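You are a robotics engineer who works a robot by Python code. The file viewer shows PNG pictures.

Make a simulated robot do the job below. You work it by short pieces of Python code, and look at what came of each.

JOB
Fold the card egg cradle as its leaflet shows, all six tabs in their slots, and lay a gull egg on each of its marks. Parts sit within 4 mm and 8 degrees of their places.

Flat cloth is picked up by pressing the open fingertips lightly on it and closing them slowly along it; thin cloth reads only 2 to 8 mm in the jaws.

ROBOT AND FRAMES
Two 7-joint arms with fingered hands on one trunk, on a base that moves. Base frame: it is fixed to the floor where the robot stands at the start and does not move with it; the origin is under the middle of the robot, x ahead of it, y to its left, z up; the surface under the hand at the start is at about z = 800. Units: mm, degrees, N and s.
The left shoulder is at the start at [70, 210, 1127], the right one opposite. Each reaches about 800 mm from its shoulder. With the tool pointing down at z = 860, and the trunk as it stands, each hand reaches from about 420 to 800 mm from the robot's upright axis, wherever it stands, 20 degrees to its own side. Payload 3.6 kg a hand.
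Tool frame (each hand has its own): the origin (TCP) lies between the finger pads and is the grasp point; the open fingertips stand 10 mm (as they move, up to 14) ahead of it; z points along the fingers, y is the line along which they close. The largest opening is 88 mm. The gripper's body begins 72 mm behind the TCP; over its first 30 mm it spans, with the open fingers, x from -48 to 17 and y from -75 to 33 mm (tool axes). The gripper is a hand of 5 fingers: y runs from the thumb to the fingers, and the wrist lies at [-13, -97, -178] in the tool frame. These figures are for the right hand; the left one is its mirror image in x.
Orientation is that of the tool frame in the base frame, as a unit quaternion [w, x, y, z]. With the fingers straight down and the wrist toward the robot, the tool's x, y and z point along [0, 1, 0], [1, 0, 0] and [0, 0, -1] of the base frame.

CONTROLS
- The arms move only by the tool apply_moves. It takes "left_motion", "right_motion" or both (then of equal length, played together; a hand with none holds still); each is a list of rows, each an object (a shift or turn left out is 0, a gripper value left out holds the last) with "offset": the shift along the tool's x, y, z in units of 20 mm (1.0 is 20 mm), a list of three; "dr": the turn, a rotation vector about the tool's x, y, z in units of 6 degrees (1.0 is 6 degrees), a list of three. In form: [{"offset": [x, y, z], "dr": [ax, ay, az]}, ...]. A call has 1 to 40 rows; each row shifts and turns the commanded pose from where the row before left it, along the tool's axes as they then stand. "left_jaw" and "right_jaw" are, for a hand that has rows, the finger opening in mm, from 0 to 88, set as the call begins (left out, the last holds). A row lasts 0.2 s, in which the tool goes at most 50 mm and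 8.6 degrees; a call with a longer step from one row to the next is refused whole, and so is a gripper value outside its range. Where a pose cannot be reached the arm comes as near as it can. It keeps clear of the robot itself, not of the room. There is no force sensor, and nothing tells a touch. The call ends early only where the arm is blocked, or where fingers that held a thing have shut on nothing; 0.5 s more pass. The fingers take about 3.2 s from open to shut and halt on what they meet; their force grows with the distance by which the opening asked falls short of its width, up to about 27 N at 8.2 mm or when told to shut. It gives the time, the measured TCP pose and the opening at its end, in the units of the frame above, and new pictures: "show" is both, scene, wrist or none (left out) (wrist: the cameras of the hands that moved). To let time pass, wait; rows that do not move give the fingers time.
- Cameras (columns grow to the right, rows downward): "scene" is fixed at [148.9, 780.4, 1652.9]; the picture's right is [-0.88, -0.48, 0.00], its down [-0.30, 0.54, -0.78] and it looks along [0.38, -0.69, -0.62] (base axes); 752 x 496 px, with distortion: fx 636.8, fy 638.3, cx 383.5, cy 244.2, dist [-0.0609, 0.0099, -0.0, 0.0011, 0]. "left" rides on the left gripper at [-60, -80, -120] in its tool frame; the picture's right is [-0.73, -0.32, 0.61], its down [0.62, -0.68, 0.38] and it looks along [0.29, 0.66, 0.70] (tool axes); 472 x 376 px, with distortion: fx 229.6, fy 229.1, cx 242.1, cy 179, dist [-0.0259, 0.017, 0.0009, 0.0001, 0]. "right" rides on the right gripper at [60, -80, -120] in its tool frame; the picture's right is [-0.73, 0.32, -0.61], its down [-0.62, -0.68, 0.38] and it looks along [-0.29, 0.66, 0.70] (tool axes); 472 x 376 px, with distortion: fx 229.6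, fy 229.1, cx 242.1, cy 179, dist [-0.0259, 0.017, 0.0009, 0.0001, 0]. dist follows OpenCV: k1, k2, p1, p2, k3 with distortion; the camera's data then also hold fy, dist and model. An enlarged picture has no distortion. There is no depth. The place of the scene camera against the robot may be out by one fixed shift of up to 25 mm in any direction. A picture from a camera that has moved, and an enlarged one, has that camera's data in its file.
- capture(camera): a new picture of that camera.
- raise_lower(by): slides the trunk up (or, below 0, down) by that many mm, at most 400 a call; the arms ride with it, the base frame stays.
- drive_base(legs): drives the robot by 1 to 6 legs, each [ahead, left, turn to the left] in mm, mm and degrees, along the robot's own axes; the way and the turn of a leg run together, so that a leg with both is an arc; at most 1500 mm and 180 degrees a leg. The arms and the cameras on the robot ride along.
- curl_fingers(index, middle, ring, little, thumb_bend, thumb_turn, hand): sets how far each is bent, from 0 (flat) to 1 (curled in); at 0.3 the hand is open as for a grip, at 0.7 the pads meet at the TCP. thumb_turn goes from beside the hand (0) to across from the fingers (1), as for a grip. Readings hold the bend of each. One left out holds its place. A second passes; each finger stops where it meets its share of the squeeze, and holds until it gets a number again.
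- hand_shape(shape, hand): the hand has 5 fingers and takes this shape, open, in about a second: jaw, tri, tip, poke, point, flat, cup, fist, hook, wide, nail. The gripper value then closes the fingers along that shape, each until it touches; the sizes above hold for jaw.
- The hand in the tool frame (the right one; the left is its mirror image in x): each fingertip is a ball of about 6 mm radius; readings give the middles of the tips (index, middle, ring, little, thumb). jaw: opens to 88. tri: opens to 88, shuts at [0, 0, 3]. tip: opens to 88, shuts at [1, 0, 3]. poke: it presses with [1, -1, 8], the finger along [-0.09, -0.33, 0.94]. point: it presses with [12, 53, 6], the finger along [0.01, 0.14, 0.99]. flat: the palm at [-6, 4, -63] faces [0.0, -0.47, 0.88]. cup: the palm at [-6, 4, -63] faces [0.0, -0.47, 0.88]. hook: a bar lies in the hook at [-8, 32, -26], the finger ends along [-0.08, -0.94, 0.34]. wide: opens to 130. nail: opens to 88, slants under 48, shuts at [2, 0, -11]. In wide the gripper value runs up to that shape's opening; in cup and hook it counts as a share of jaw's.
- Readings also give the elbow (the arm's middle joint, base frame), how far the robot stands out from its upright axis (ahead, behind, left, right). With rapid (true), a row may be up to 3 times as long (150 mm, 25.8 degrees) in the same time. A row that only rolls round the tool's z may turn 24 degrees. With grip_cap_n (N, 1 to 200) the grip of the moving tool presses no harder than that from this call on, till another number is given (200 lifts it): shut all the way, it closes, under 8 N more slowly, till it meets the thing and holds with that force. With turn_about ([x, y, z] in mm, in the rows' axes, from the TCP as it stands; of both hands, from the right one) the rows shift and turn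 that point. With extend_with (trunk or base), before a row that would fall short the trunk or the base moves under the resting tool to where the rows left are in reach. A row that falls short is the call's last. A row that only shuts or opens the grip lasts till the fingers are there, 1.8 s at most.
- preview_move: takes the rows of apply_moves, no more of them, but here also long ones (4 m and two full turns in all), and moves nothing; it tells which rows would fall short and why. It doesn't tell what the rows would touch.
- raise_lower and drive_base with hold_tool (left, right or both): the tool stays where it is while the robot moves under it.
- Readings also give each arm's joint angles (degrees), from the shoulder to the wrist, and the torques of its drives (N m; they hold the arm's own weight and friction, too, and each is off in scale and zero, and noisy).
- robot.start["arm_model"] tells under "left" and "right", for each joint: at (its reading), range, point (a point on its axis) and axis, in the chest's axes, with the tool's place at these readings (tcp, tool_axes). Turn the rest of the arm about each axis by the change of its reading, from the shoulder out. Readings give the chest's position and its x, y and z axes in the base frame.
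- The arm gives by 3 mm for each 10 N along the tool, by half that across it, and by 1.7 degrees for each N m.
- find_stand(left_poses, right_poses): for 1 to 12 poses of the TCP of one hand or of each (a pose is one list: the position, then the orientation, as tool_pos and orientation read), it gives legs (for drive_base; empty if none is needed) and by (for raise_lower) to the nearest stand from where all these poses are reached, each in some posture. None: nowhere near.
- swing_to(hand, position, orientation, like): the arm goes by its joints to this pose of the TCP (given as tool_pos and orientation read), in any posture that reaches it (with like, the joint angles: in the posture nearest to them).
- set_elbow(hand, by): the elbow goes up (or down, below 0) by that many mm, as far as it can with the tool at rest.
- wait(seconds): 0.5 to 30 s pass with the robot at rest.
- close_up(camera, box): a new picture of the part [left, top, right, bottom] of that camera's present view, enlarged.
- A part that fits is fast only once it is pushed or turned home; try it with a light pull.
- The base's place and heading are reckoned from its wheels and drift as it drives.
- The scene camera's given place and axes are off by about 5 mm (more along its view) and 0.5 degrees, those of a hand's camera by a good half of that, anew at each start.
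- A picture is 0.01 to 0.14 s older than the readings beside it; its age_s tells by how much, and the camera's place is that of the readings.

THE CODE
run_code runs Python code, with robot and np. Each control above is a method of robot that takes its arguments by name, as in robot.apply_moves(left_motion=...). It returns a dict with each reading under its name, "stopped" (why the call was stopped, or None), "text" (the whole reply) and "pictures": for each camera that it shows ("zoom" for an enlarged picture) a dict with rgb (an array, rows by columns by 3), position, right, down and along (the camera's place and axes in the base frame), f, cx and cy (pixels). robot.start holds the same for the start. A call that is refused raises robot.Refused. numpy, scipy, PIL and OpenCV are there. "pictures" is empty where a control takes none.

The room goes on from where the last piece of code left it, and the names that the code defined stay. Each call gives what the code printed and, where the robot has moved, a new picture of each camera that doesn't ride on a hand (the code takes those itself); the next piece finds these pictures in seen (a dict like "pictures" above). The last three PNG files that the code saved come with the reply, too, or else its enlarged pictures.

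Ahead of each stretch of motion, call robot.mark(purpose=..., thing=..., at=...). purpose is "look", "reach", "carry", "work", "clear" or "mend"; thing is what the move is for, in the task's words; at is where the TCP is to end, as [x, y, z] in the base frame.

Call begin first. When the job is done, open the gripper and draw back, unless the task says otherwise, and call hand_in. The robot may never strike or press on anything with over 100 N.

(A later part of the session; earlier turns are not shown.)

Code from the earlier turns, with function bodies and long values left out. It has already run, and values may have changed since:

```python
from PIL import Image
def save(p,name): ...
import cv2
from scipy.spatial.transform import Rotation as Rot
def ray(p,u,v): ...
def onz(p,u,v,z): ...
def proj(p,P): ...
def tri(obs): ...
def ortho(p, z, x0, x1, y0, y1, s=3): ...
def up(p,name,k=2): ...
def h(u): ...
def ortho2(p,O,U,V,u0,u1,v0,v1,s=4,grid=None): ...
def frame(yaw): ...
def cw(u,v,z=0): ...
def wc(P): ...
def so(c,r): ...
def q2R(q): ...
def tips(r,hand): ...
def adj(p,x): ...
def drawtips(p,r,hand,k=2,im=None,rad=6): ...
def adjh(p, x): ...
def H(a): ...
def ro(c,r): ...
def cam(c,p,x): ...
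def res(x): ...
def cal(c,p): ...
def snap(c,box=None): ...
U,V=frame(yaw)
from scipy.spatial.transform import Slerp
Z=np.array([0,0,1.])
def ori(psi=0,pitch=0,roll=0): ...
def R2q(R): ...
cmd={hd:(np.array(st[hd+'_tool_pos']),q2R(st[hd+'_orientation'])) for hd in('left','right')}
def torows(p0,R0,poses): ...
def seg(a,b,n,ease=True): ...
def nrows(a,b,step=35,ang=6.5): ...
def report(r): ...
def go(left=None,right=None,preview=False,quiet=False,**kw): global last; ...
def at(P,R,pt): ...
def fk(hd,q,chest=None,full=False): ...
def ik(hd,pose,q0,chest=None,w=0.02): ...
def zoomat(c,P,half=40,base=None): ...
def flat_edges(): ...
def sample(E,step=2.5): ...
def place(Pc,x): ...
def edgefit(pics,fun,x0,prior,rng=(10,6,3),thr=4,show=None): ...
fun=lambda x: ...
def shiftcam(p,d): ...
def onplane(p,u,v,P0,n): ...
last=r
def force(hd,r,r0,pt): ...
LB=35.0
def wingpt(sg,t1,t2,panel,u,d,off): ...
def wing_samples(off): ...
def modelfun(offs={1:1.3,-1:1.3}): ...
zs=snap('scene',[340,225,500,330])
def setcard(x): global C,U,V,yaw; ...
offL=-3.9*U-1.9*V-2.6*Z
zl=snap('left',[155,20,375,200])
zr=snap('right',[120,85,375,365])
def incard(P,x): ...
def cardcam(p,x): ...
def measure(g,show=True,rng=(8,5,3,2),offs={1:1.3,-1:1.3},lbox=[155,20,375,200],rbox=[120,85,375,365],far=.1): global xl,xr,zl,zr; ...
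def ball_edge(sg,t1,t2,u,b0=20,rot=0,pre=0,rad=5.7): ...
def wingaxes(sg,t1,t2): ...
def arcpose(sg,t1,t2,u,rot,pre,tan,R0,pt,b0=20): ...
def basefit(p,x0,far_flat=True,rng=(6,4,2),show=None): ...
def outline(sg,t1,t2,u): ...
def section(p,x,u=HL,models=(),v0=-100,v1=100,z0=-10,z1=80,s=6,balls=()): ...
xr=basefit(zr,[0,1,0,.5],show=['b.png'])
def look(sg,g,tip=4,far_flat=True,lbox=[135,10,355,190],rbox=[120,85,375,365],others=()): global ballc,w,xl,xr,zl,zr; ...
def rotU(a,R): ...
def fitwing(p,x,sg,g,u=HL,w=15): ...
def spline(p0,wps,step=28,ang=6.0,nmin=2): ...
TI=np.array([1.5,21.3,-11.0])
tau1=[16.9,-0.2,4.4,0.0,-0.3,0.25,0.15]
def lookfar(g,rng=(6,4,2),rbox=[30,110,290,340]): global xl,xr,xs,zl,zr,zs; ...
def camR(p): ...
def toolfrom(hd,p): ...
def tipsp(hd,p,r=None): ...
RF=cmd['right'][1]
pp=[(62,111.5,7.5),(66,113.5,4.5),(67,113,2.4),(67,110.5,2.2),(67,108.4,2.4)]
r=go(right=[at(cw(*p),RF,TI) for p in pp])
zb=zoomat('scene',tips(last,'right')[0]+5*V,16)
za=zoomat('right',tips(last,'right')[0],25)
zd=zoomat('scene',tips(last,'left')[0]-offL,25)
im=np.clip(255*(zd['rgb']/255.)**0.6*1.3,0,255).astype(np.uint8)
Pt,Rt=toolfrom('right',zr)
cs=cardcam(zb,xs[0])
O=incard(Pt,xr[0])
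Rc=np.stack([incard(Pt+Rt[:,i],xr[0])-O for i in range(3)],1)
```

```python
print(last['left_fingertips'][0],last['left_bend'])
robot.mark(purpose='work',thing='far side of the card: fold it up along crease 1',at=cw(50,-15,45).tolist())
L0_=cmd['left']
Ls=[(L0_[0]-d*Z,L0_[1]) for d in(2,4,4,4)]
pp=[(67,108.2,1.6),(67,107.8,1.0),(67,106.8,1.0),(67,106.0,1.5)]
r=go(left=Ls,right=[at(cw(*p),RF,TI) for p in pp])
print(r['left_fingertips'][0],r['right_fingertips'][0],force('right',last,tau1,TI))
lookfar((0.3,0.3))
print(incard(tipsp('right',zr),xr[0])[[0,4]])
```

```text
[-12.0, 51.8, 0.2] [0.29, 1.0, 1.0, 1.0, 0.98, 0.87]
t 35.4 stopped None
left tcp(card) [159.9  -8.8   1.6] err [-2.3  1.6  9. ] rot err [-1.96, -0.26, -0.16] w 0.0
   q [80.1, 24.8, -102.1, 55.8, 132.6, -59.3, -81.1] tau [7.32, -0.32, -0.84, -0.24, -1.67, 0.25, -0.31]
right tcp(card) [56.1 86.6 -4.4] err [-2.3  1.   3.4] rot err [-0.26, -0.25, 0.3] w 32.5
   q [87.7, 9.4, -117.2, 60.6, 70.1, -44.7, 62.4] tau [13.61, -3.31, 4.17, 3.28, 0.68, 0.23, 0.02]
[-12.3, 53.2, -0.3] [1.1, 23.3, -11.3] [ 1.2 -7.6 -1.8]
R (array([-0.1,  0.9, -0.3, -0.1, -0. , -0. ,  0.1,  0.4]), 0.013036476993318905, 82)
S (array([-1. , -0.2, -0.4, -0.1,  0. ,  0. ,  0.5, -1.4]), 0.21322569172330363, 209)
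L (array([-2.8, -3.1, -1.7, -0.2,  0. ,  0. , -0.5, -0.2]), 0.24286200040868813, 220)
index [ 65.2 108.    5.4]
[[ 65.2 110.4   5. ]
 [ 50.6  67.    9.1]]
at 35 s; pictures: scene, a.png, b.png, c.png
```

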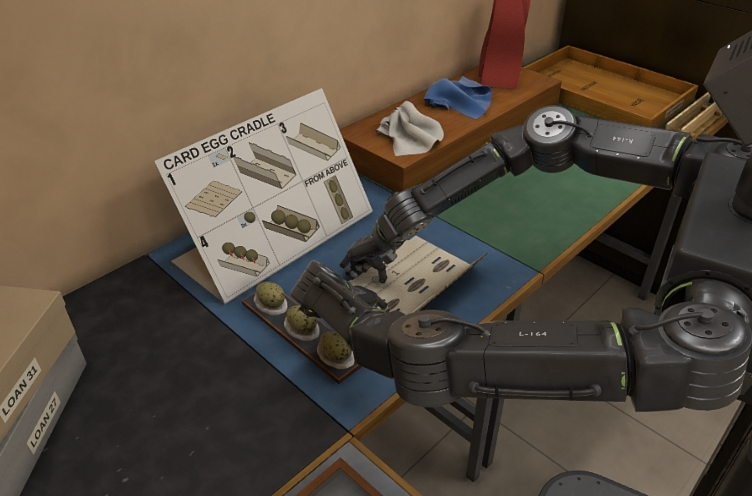

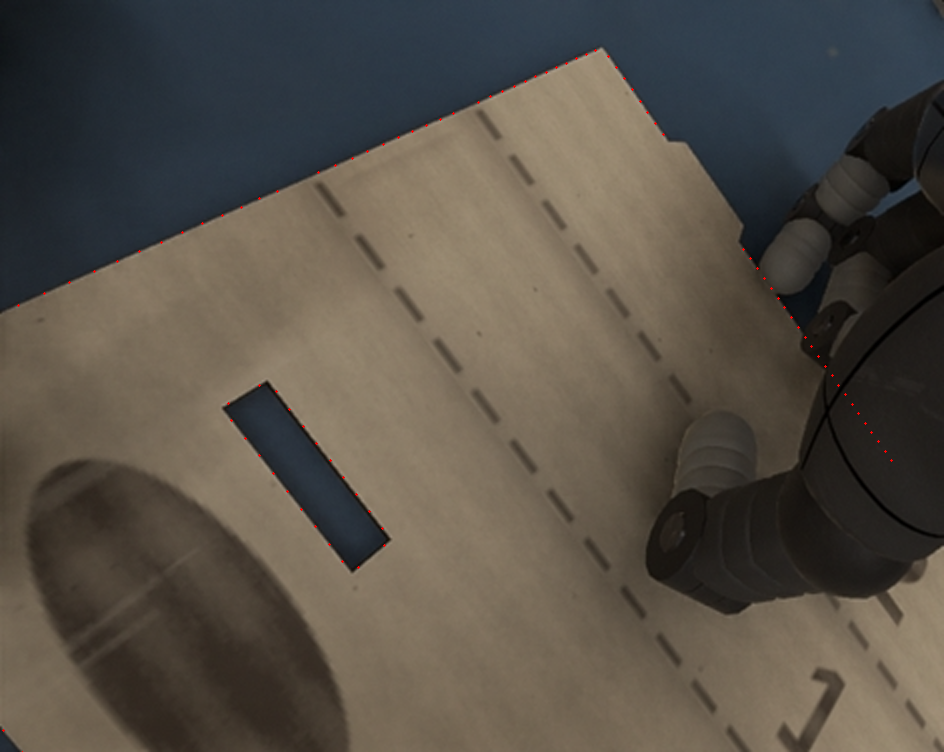

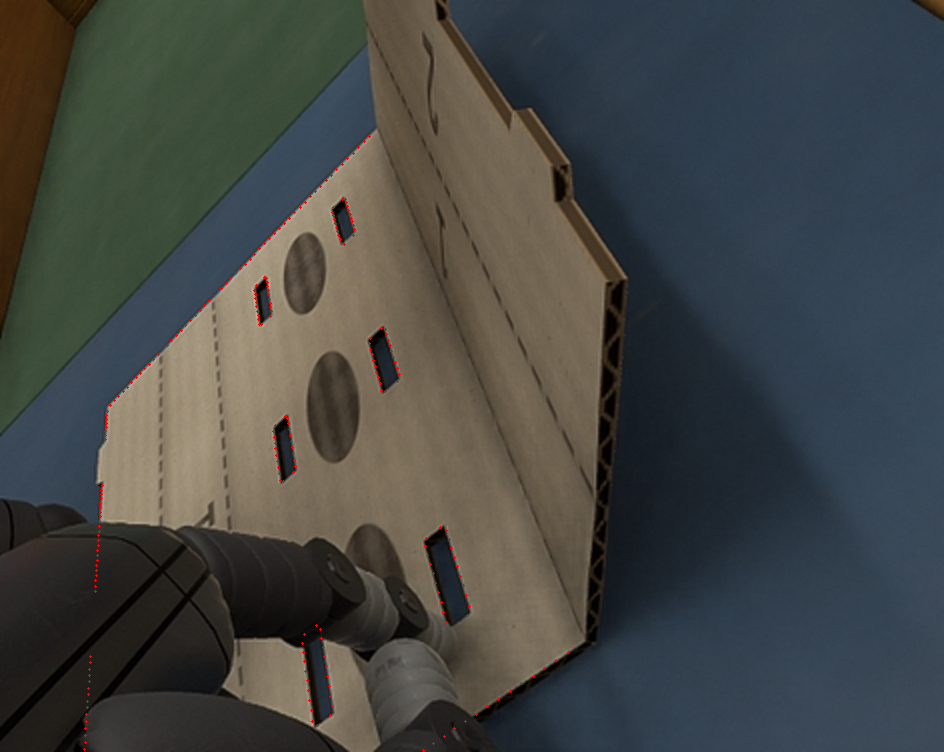

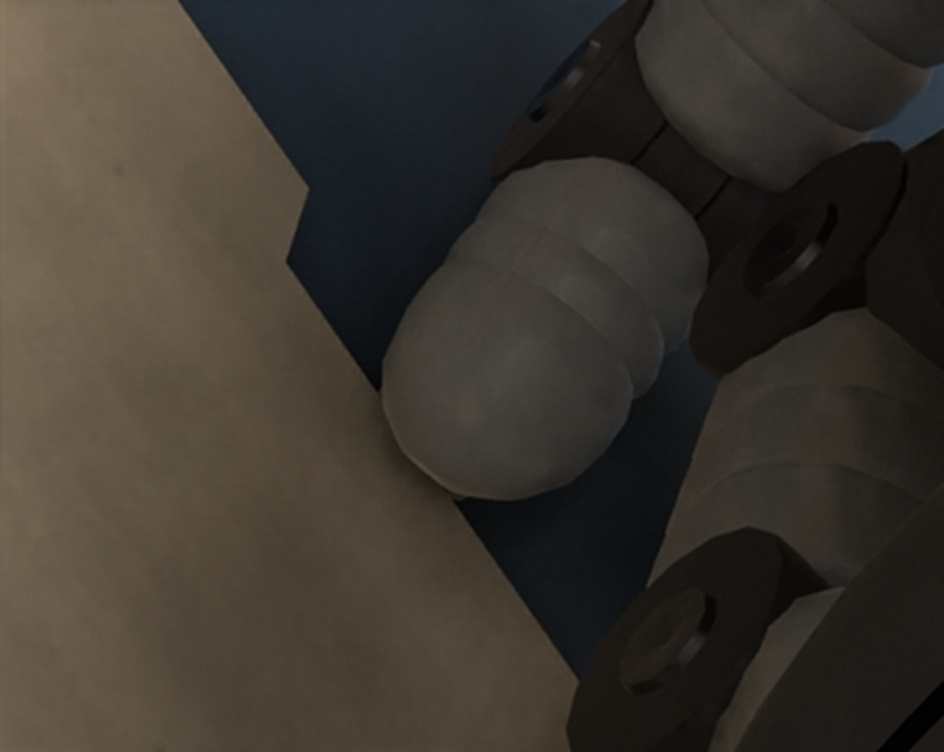

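```python
pp=[(67,105.9,4.5),(67,105.6,8),(67,105.1,12)]
r=go(right=[at(cw(*p),RF,TI) for p in pp])
print(r['right_fingertips'][0],force('right',last,tau1,TI))
lookfar((4,2),rng=(10,6,4,2))
print(incard(tipsp('right',zr),xr[0])[[0,4]],wingpt(1,*xr[0][6:],2,0,LB,1.3))
```

```text
t 36.5 stopped None
left tcp(card) [159.7  -8.9   1.6] err [-2.6  1.4  9. ] rot err [-2.08, -0.25, -0.04] w 0.0
   q [80.2, 24.8, -102.1, 55.9, 132.6, -59.3, -81.2] tau [8.0, -0.74, -0.97, -0.84, -1.83, 0.54, -0.26]
right tcp(card) [54.  85.8  2.2] err [-4.3  1.1 -0.5] rot err [-0.03, -0.15, 0.54] w 30.7
   q [88.7, 10.1, -116.9, 62.3, 70.2, -45.8, 62.7] tau [15.37, -4.36, 5.87, 2.61, 0.67, 0.54, -0.01]
[0.2, 21.9, -8.9] [ 4.2 -5.3 -0.2]
R (array([ 0.6, -2.1,  1.6, -1.3,  0. , -0. ,  4.2,  2.1]), 0.03510346564478416, 88)
S (array([ -1.5,   3. ,  -0.4,  -1.1,   0. ,   0. ,   6.2, -14.5]), 0.2270448589433895, 170)
L (array([ -2. ,  -3.1,  -1.2,   0.7,  -0. ,   0. ,   7.5, -11.7]), 0.4504441827297089, 172)
index [ 63.2 107.8   7.8]
[[ 64.9 109.2  10.5]
 [ 50.9  67.3  16.9]] [  0.  106.6   6. ]
at 37 s; pictures: scene, a.png, b.png, c.png
```

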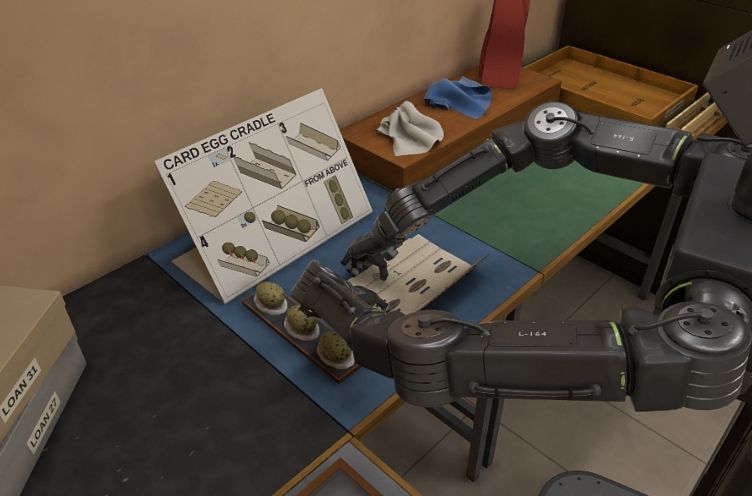

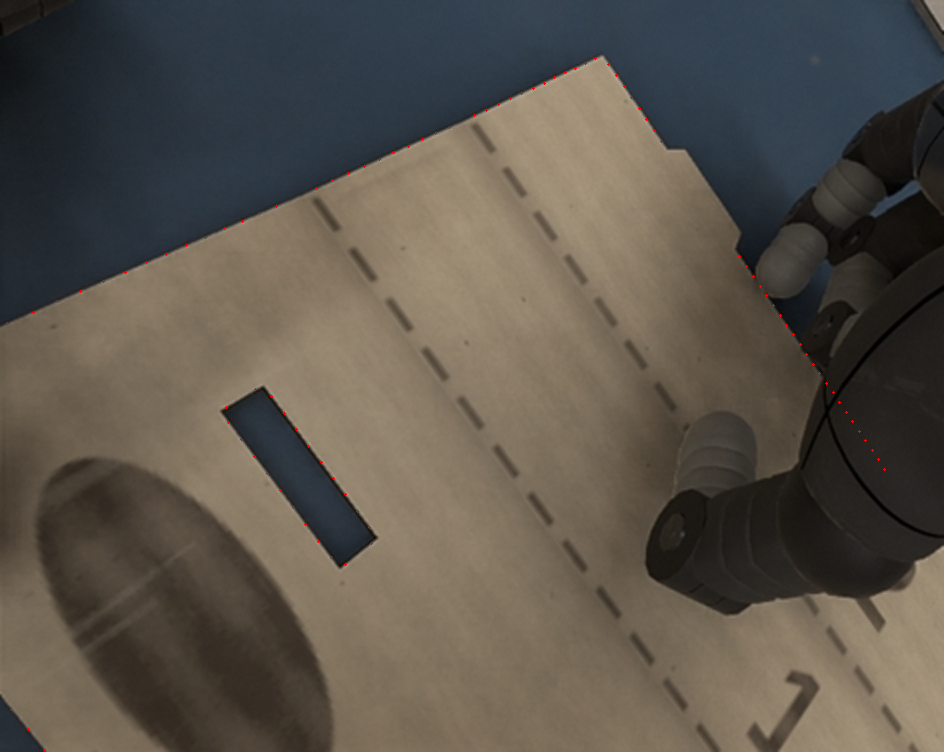

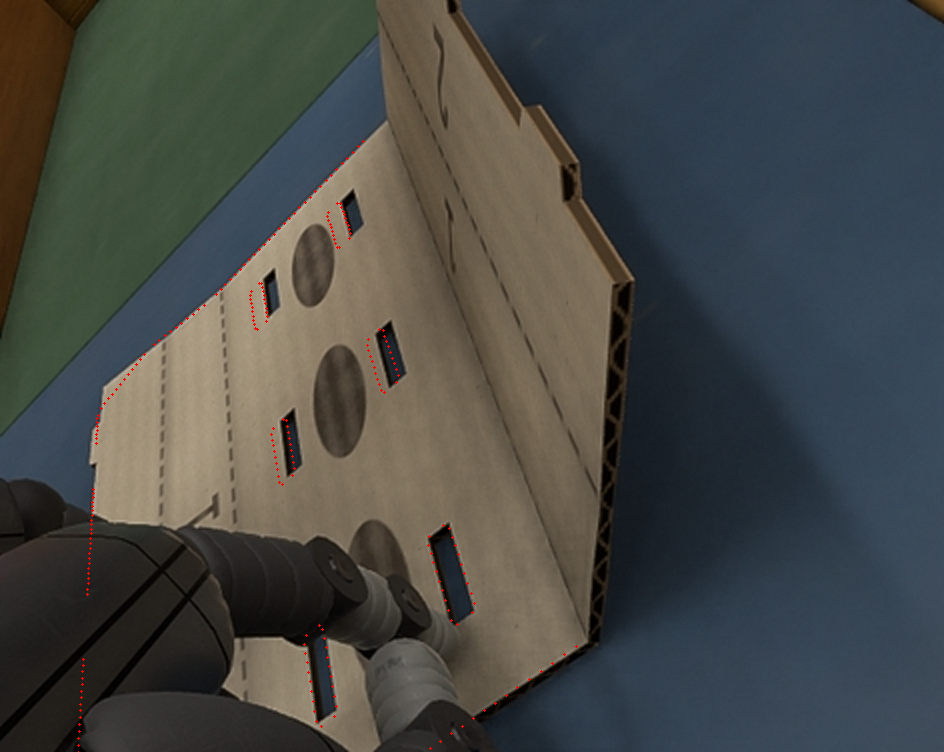

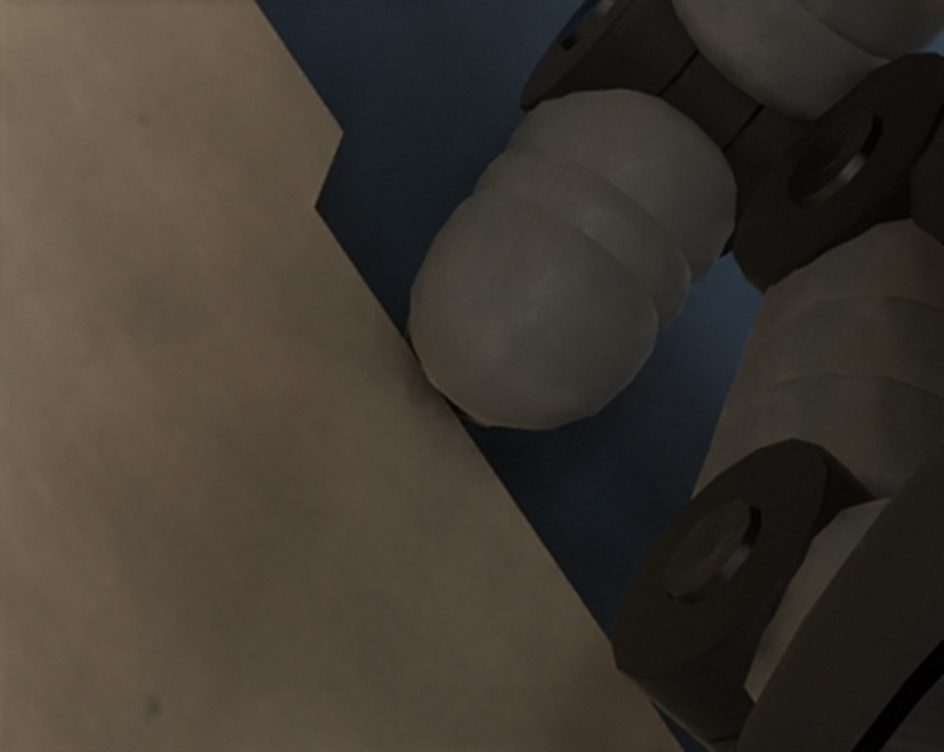

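```python
setcard([0,-3.0,0,-1.3])
cur=wc(cmd['right'][0]+RF.apply(TI)); K0=wingpt(1,4.2,2.1,2,cur[0],LB,0); print(cur,cur-K0)
pp=[]
for t1 in(6.5,9,12,15):
    d,t=wingaxes(1,t1,t1/2); pp.append(cur+wingpt(1,t1,t1/2,2,cur[0],LB,0)-K0+d*min(1.5,(t1-4.2)*0.25))
print(np.array(pp))
r=go(right=[at(cw(*p),RF,TI) for p in pp])
print(r['right_fingertips'][0],force('right',last,tau1,TI))
lookfar((14,6),rng=(16,10,6,4,2))
print(incard(tipsp('right',zr),xr[0])[[0,4]],wingpt(1,*xr[0][6:],2,0,LB,1.3))
```

```text
[ 69.4 106.6  12. ] [ 0.  -0.2  7.2]
[[ 69.4 105.6  15.2]
 [ 69.4 104.3  18.6]
 [ 69.4 103.   22.7]
 [ 69.4 101.7  26.7]]
t 38.5 stopped None
left tcp(card) [160.8 -12.2   1.7] err [-1.3 -1.1  9.1] rot err [-1.96, -0.25, 0.19] w 0.0
   q [80.4, 24.8, -102.1, 55.9, 132.6, -59.6, -81.1] tau [8.61, -0.13, -0.64, -1.22, -1.78, 0.8, -0.26]
right tcp(card) [59.3 79.8 16.6] err [-1.  -1.8 -0.8] rot err [0.06, -0.24, 0.22] w 30.5
   q [91.6, 10.8, -118.0, 65.7, 71.4, -46.5, 64.3] tau [16.8, -0.34, 5.0, -0.82, -0.16, 0.31, 0.07]
[0.2, 21.5, -11.0] [ 2.2  3.  -1.5]
R (array([-0.1, -0.7,  1.2, -0.6,  0. , -0. , -0.4,  3.7]), 0.02497246570564904, 121)
S (array([-1.6,  4.5, -0.4, -0.5, -0. , -0. ,  2.1, 52.2]), 0.25330390051981366, 147)
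L (array([-2.9, -0.8, -2.1,  1.3, -0. ,  0. ,  1.9, 42.2]), 0.4166490460184752, 157)
index [ 68.3 100.7  24.7]
[[ 68.5 102.   27. ]
 [ 54.   60.4  31.5]] [  0.  106.9   1.8]
at 38 s; pictures: scene, a.png, b.png, c.png
```

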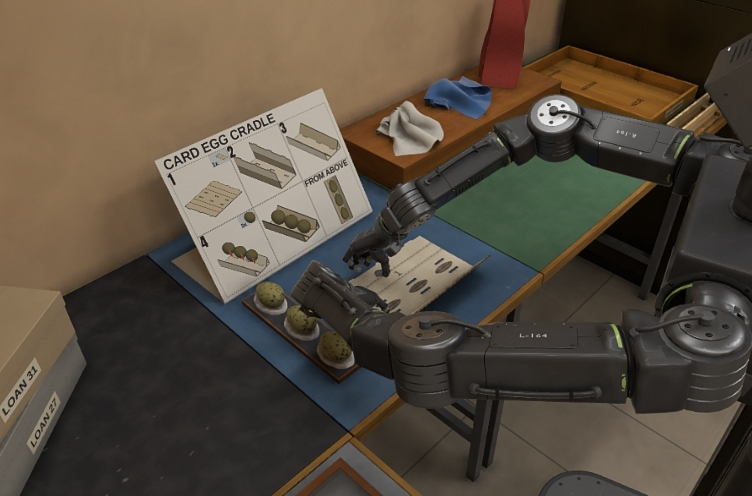

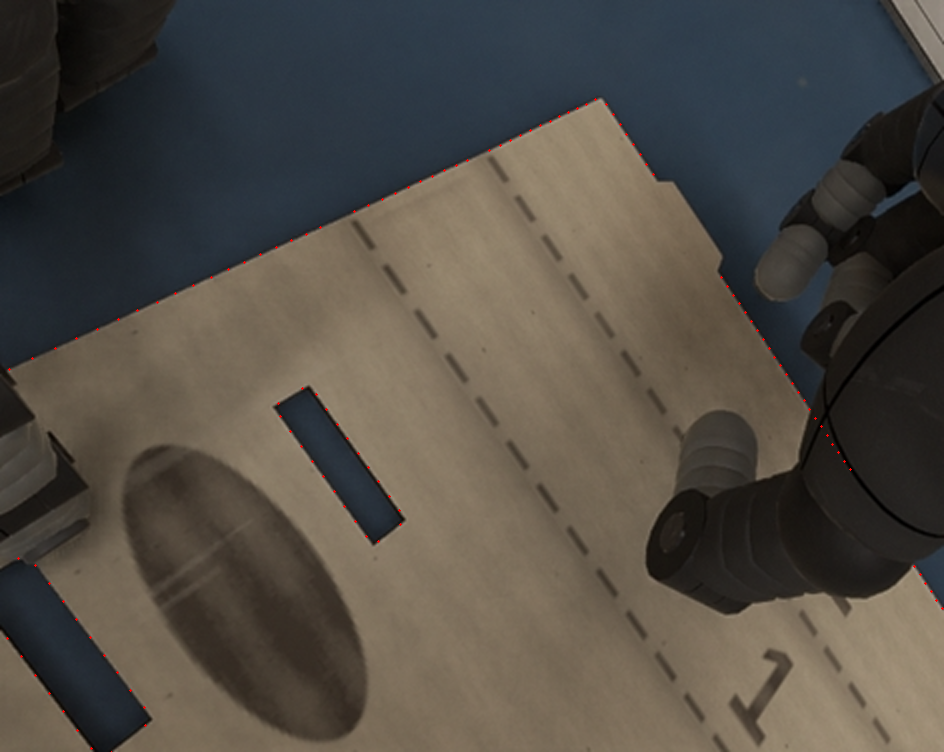

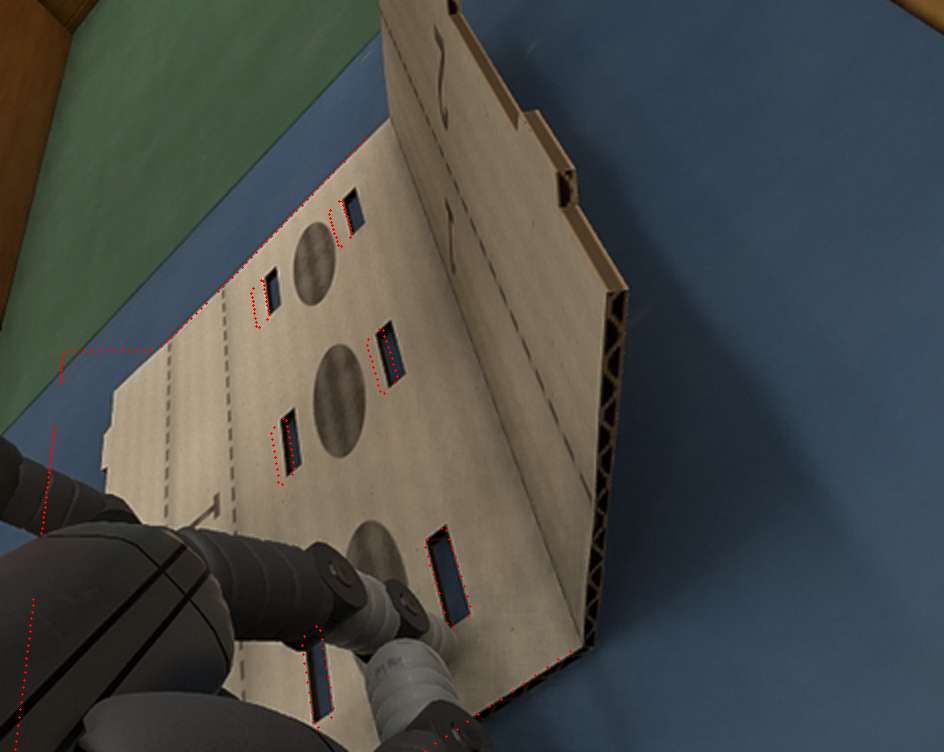

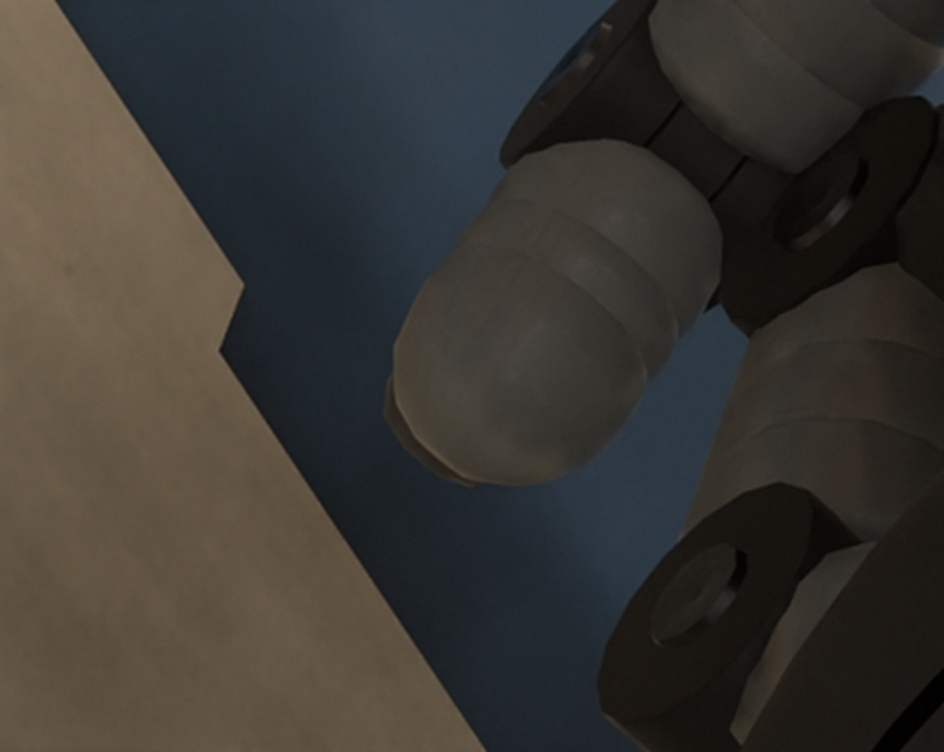

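```python
mf=modelfun({1:1.3})
print(edgefit([zl],mf,[-2.8,-3.5,-1.7,-0.4,0,0,0.5,2],[5,5,3,5,.1,.1,20,20],rng=(6,4,2)))
print(edgefit([zs],mf,[-1,-0.5,-0.4,-0.4,0,0,0.5,2],[5,5,.1,5,.1,.1,20,20],rng=(6,4,2)))
setcard([0,-0.8,0,-0.45])
RF=ori(18,2.7)
pp=[(69,110,23),(69,118,15),(69,119.5,6.5),(69,118.5,1.8),(69,115.5,1.2),(69,112.5,1.2),(69,110,1.2),(69,108.4,1.6)]
robot.mark(purpose='mend',thing='far edge of the card (it slipped off the nail)',at=at(cw(*pp[-1]),RF,TI)[0].tolist())
sl=Slerp([0,3],Rot.concatenate([cmd['right'][1],RF]))
r=go(right=[at(cw(*p),sl(min(i+1,3)),TI) for i,p in enumerate(pp)])
print(r['right_fingertips'][0],force('right',last,tau1,TI))
lookfar((0.5,2))
print(incard(tipsp('right',zr),xr[0])[[0,4]],wingpt(1,*xr[0][6:],2,0,LB,1.3))
```

```text
(array([-4.3, -3.5, -2.6, -0.7,  0. , -0. ,  0.1,  1.4]), 0.23716626741686803, 219)
(array([-1.6, -1.5, -0.4, -0.5, -0. ,  0. ,  0.9,  0.3]), 0.20270125325287505, 216)
t 40.6 stopped None
left tcp(card) [160.4 -12.7   1.8] err [-1.6 -1.2  9.2] rot err [-1.96, -0.26, 0.07] w 0.0
   q [80.3, 24.8, -102.1, 55.8, 132.6, -59.6, -81.1] tau [8.42, -0.19, -0.84, -1.41, -1.91, 0.71, -0.26]
right tcp(card) [59.1 88.7 -6.9] err [-1.7  0.6  1.5] rot err [-0.03, 0.16, 0.13] w 29.2
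   q [88.2, 9.3, -118.4, 62.1, 67.0, -44.9, 68.7] tau [13.79, -1.21, 3.35, 1.54, 0.25, -0.11, 0.11]
[0.7, 22.0, -10.1] [-0.2 -3.2 -3.5]
R (array([-1.6, -1.3, -0.1, -0.3,  0. , -0. , -0.6,  1.6]), 0.04466497055541882, 83)
S (array([-1.6, -0.8, -0.4, -0.1,  0. ,  0. ,  0.3, -0.7]), 0.21271581408454404, 212)
L (array([-4.3, -2.7, -2.6, -0.2,  0. ,  0. , -0.6,  0.8]), 0.24212344541522632, 223)
index [ 68.9 110.8   2.3]
[[ 67.8 111.2   3.3]
 [ 54.6  71.5   6.9]] [  0.  107.    0.3]
at 41 s; pictures: scene, a.png, b.png, c.png
```

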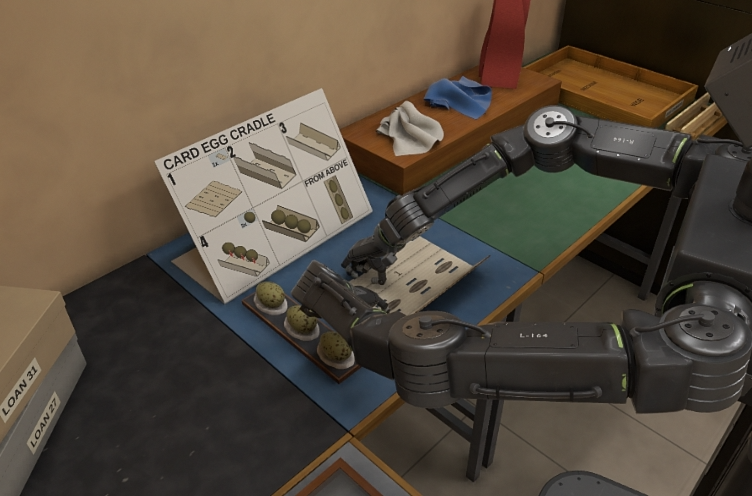

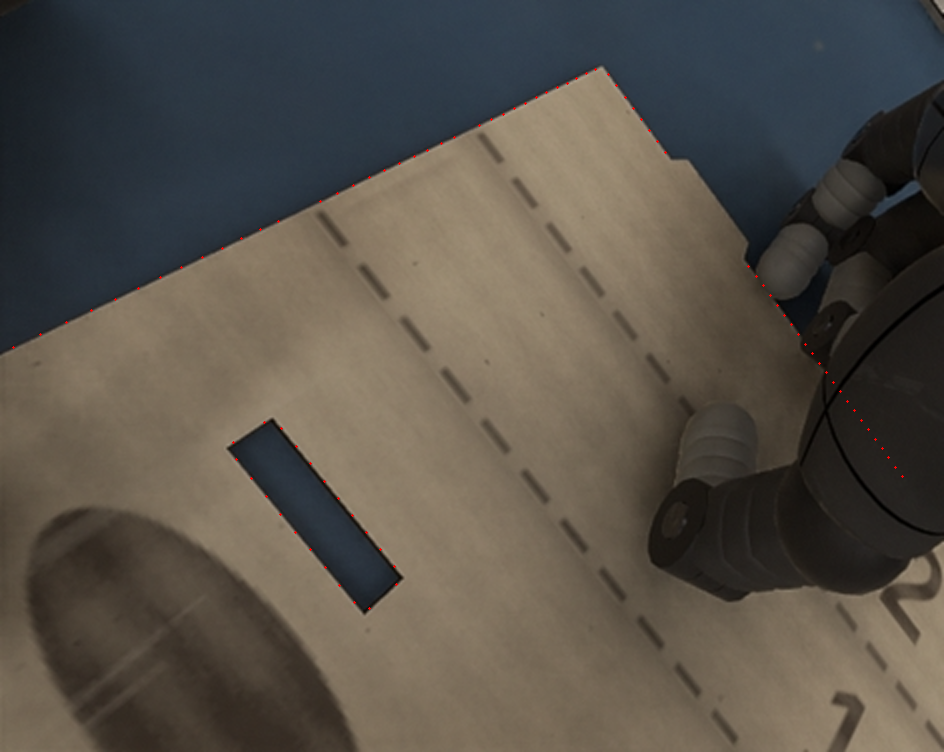

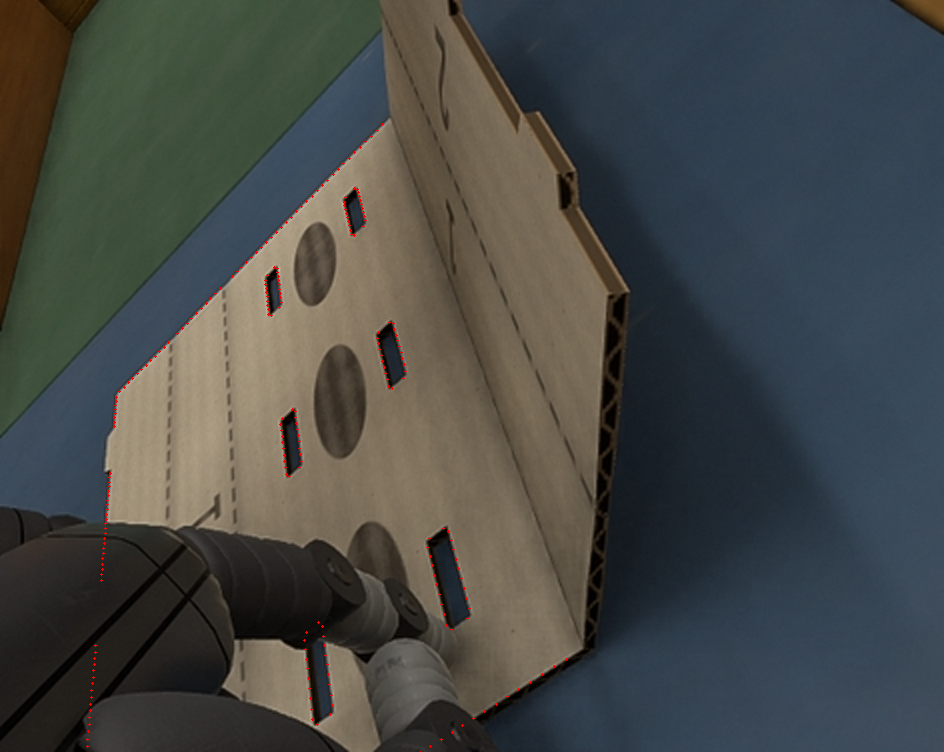

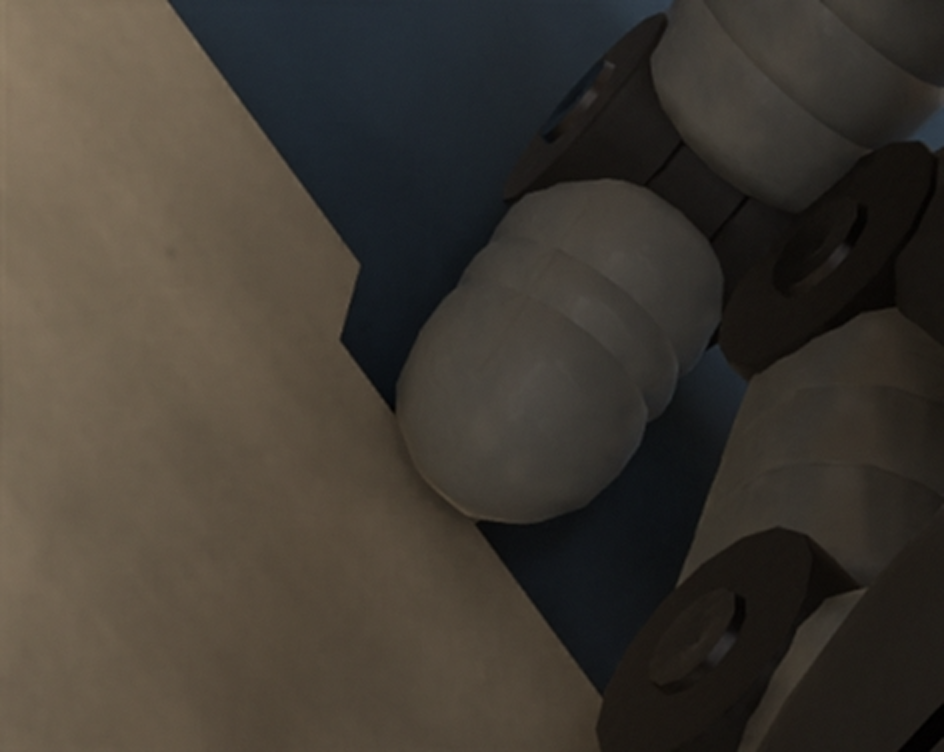

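```python
setcard([0,-0.6,0,-0.15])
cur=wc(cmd['right'][0]+RF.apply(TI));print(cur)
robot.mark(purpose='work',thing='far side of the card: fold it up along crease 1',at=cw(50,-15,45).tolist())
pp=[(69.5,107.8,1.8,3.6),(69.5,107.0,3.0,4.5),(69.5,106.8,6,4.5),(69.5,106.5,9,4.5)]
r=go(right=[at(cw(*p[:3]),ori(18,p[3]),TI) for p in pp]); RF=cmd['right'][1]
print(r['right_fingertips'][0],force('right',last,tau1,TI))
lookfar((3,2),rng=(8,6,4,2))
print(incard(tipsp('right',zr),xr[0])[[0,4]],wingpt(1,*xr[0][6:],2,0,LB,1.3))
```

```text
[ 69.3 108.8   1.6]
t 42.1 stopped None
left tcp(card) [160.4 -12.3   1.7] err [-1.5 -0.9  9.1] rot err [-2.08, -0.36, 0.19] w 0.0
   q [80.4, 24.9, -102.1, 56.0, 132.6, -59.6, -81.1] tau [8.75, 0.67, -0.88, -1.3, -1.97, 0.95, -0.24]
right tcp(card) [59.4 86.1  0.1] err [-1.9  0.2  0.4] rot err [-0.04, -0.11, 0.32] w 33.1
   q [88.8, 9.4, -117.5, 62.3, 69.5, -46.9, 66.5] tau [16.74, -1.34, 5.34, 1.09, 0.22, 0.18, 0.03]
[1.3, 22.8, -10.0] [-0.1 -3.9  2. ]
R (array([ 0.1, -1.2,  0.8, -0.2,  0. , -0. ,  2.3,  1.3]), 0.0271333153799176, 86)
S (array([-1.6, -0.4, -0.4,  0. , -0. ,  0. ,  2.8, -0.2]), 0.22435833169990735, 211)
L (array([-4.4, -2.3, -2.6, -0.2, -0. ,  0. ,  2.1,  0.8]), 0.24233305577473774, 225)
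index [ 68.  109.2   7.5]
[[ 68.7 108.8   8.3]
 [ 54.1  66.4  14.3]] [  0.  106.8   3.4]
at 42 s; pictures: scene, a.png, b.png, c.png
```

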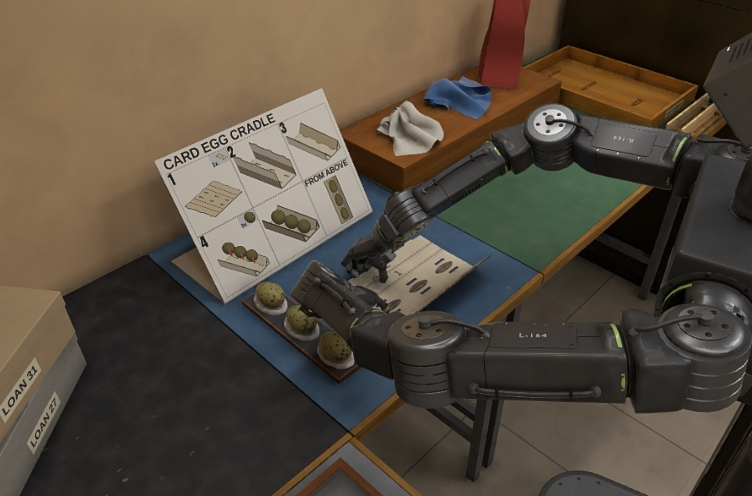

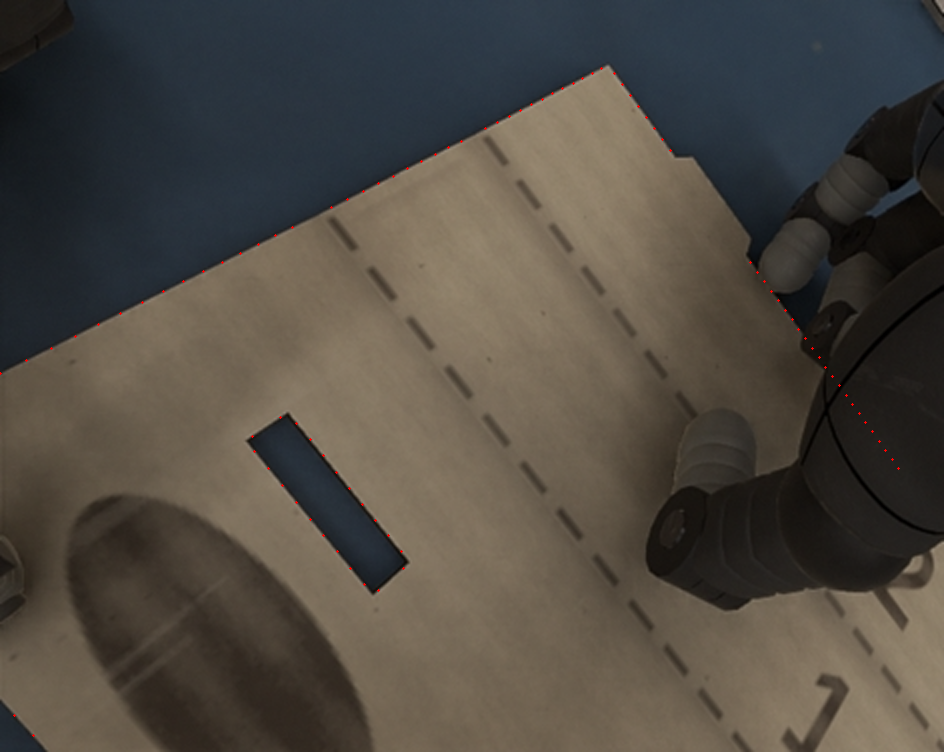

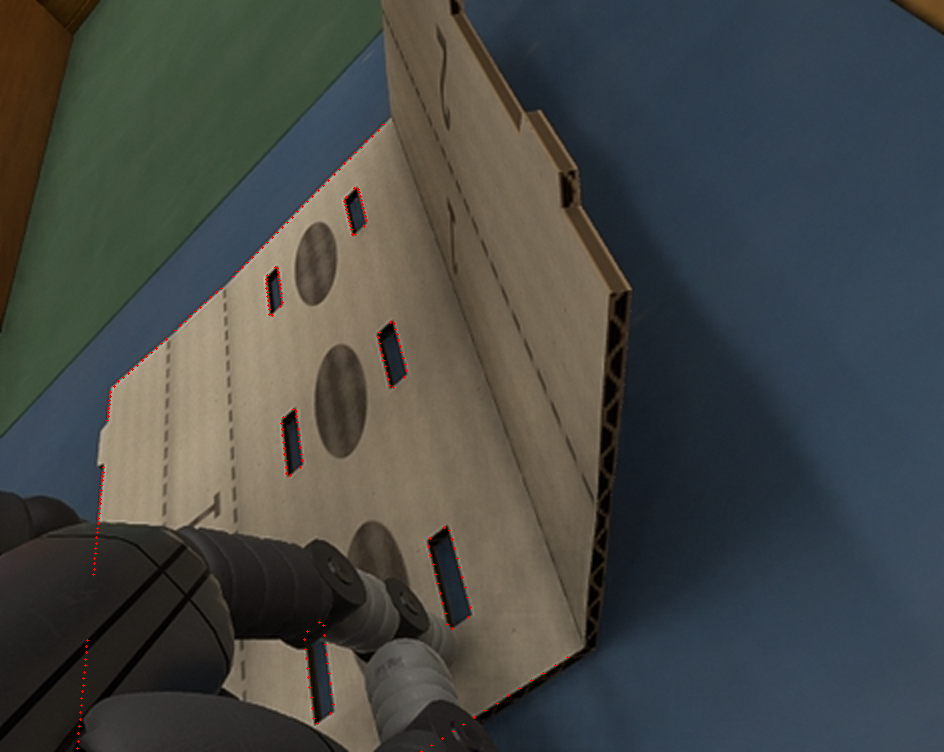

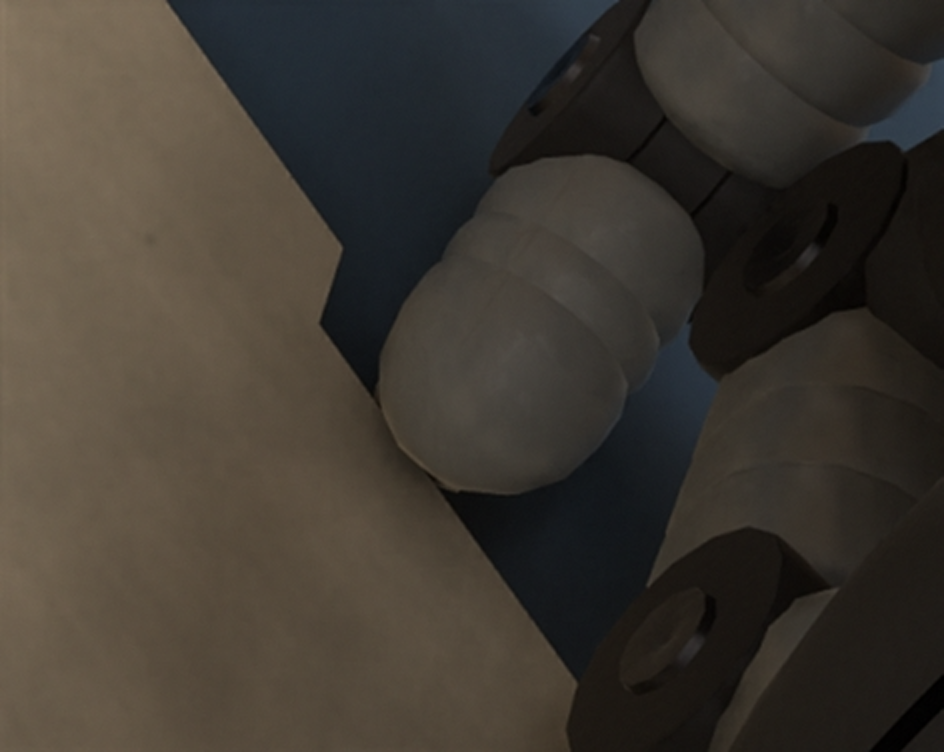

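```python
robot.mark(purpose='mend',thing='far edge of the card (get the nail under it)',at=at(cw(68,108,2),RF,TI)[0].tolist())
r=go(right=[at(cw(*p),RF,TI) for p in[(69.5,109.5,9.3),(69,114,9.3),(68.5,117,9.3)]],quiet=True)
print(r['right_fingertips'][4])
r=robot.curl_fingers(thumb_turn=0.72,hand='right'); last=r; print(r['right_fingertips'],r['right_bend'])
lookfar((1.5,1),rng=(8,6,4,2))
print(incard(tipsp('right',zr),xr[0])[[0,4]],wingpt(1,*xr[0][6:],2,0,LB,1.3))
```

```text
[0.5, -22.3, -12.5]
[[1.9, 20.8, -10.7], [-8.1, -2.2, -39.8], [-20.7, -6.0, -46.4], [-30.7, -7.3, -52.0], [29.7, -23.5, -16.5]] [0.67, 0.93, 0.95, 0.96, 0.48, 0.77]
R (array([-0.1, -0.5, -0.3, -0.2,  0. ,  0. ,  0.8,  1.6]), 0.02108222209203346, 86)
S (array([-1.7, -0.4, -0.4, -0. , -0. ,  0. ,  1. ,  0.6]), 0.08825831371738542, 219)
L (array([-4.3, -2.3, -2.6, -0.2,  0. ,  0. ,  0.4,  1.5]), 0.24130321488206066, 224)
index [ 67.3 116.    9.8]
[[ 68.3 116.8   9.4]
 [ 81.1  66.6  18.6]] [  0.  106.9   1.9]
at 44 s; pictures: scene, a.png, b.png, c.png
```

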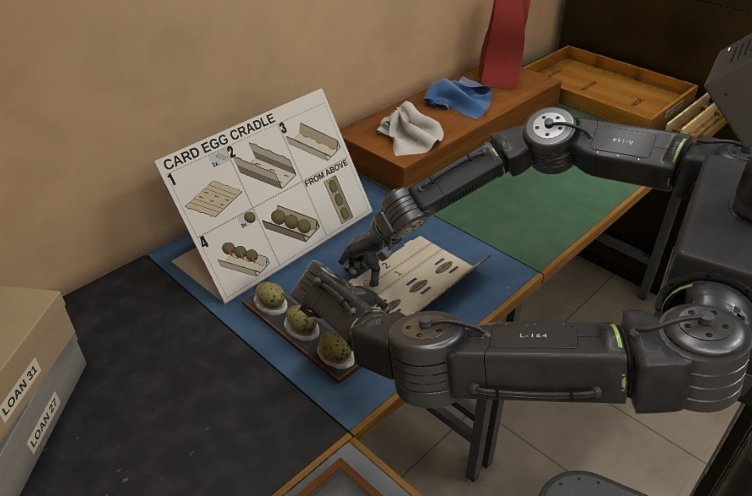

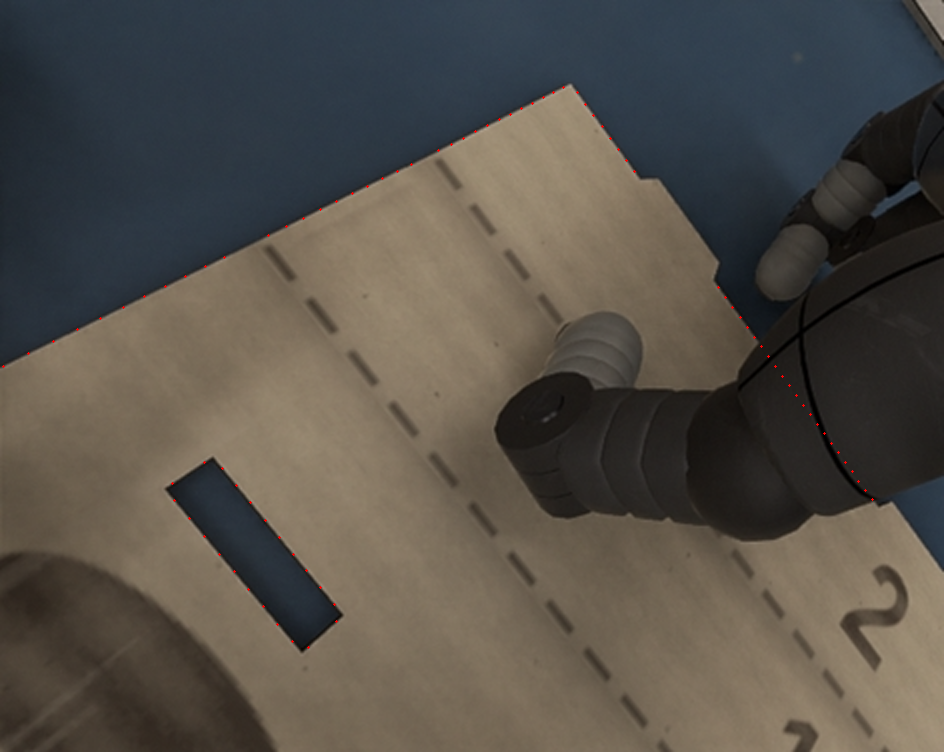

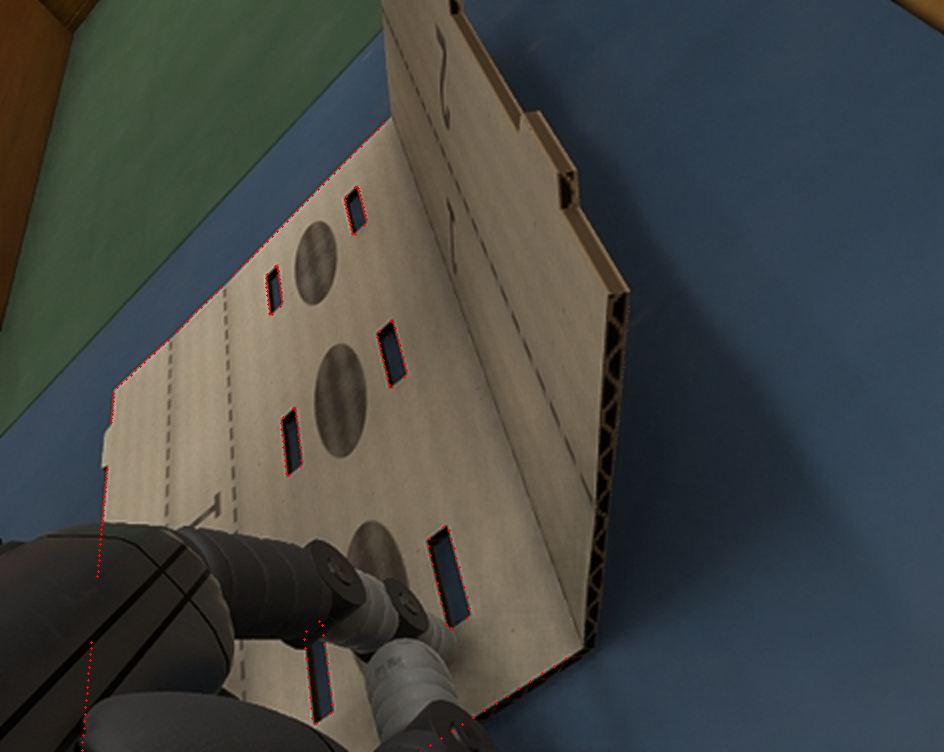

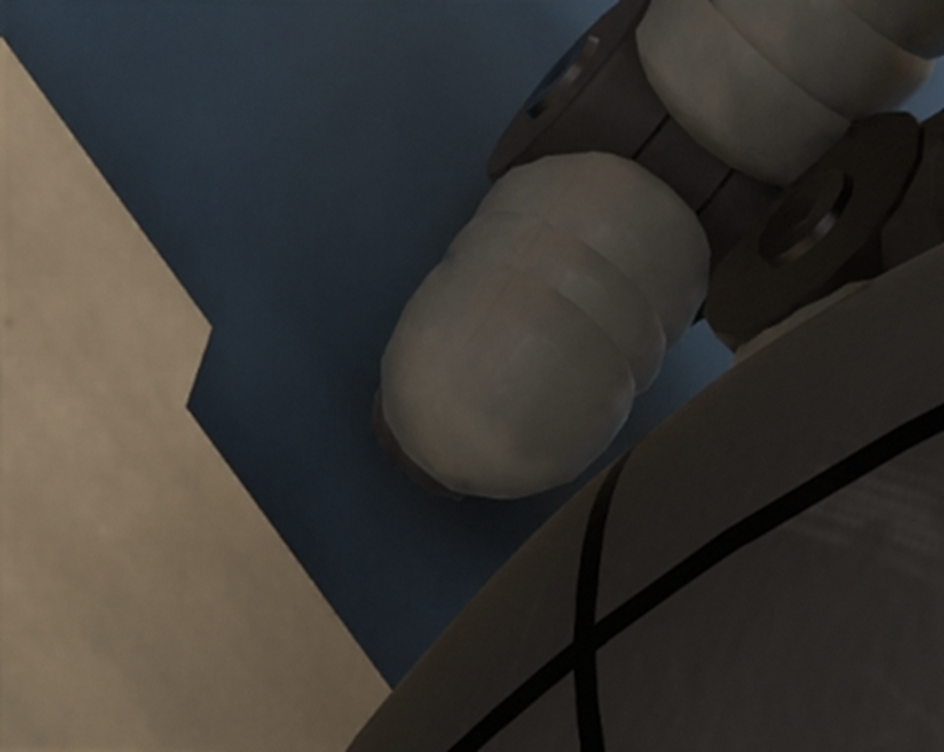

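```python
pp=[(68.5,117,4.5,3.2),(68.5,116.5,1.4,2.3),(68.5,113.5,1.2,2.3),(68.5,110.5,1.2,2.3),(68.5,108.2,1.6,2.3)]
r=go(right=[at(cw(*p[:3]),ori(18,p[3]),TI) for p in pp]); RF=cmd['right'][1]
print(r['right_fingertips'][0],force('right',last,tau1,TI))
lookfar((.8,1.5),rng=(6,4,2))
print(incard(tipsp('right',zr),xr[0])[[0,4]],wingpt(1,*xr[0][6:],2,0,LB,1.3))
```

```text
t 45.8 stopped None
left tcp(card) [160.3 -12.4   1.8] err [-1.7 -1.1  9.2] rot err [-2.08, -0.36, 0.07] w 0.0
   q [80.3, 24.8, -102.1, 55.9, 132.6, -59.6, -81.1] tau [8.57, 0.48, -0.87, -1.46, -1.96, 0.78, -0.26]
right tcp(card) [60.4 87.4 -7.1] err [ 0.1 -0.6  1.4] rot err [-0.19, 0.06, 0.23] w 40.1
   q [88.0, 9.8, -118.0, 63.2, 64.8, -45.3, 70.4] tau [15.23, -0.75, 4.16, 1.55, 0.24, 0.17, 0.06]
[1.1, 21.9, -11.7] [-1.5 -4.6 -0.1]
R (array([-1.3, -1.1,  1. , -0.2,  0. , -0. ,  0.7,  1.2]), 0.04651605161876449, 79)
S (array([-1.7, -0.4, -0.4, -0. , -0. , -0. ,  1. , -0.2]), 0.20626241223130712, 199)
L (array([-4.4, -2.4, -2.6, -0.2,  0. ,  0. ,  0.1,  1.1]), 0.24096759955077474, 226)
index [ 70.  109.1   2.8]
[[ 68.2 110.    4.4]
 [ 83.2  57.5  10.2]] [  0.  106.9   1.5]
at 46 s; pictures: scene, a.png, b.png, c.png
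```

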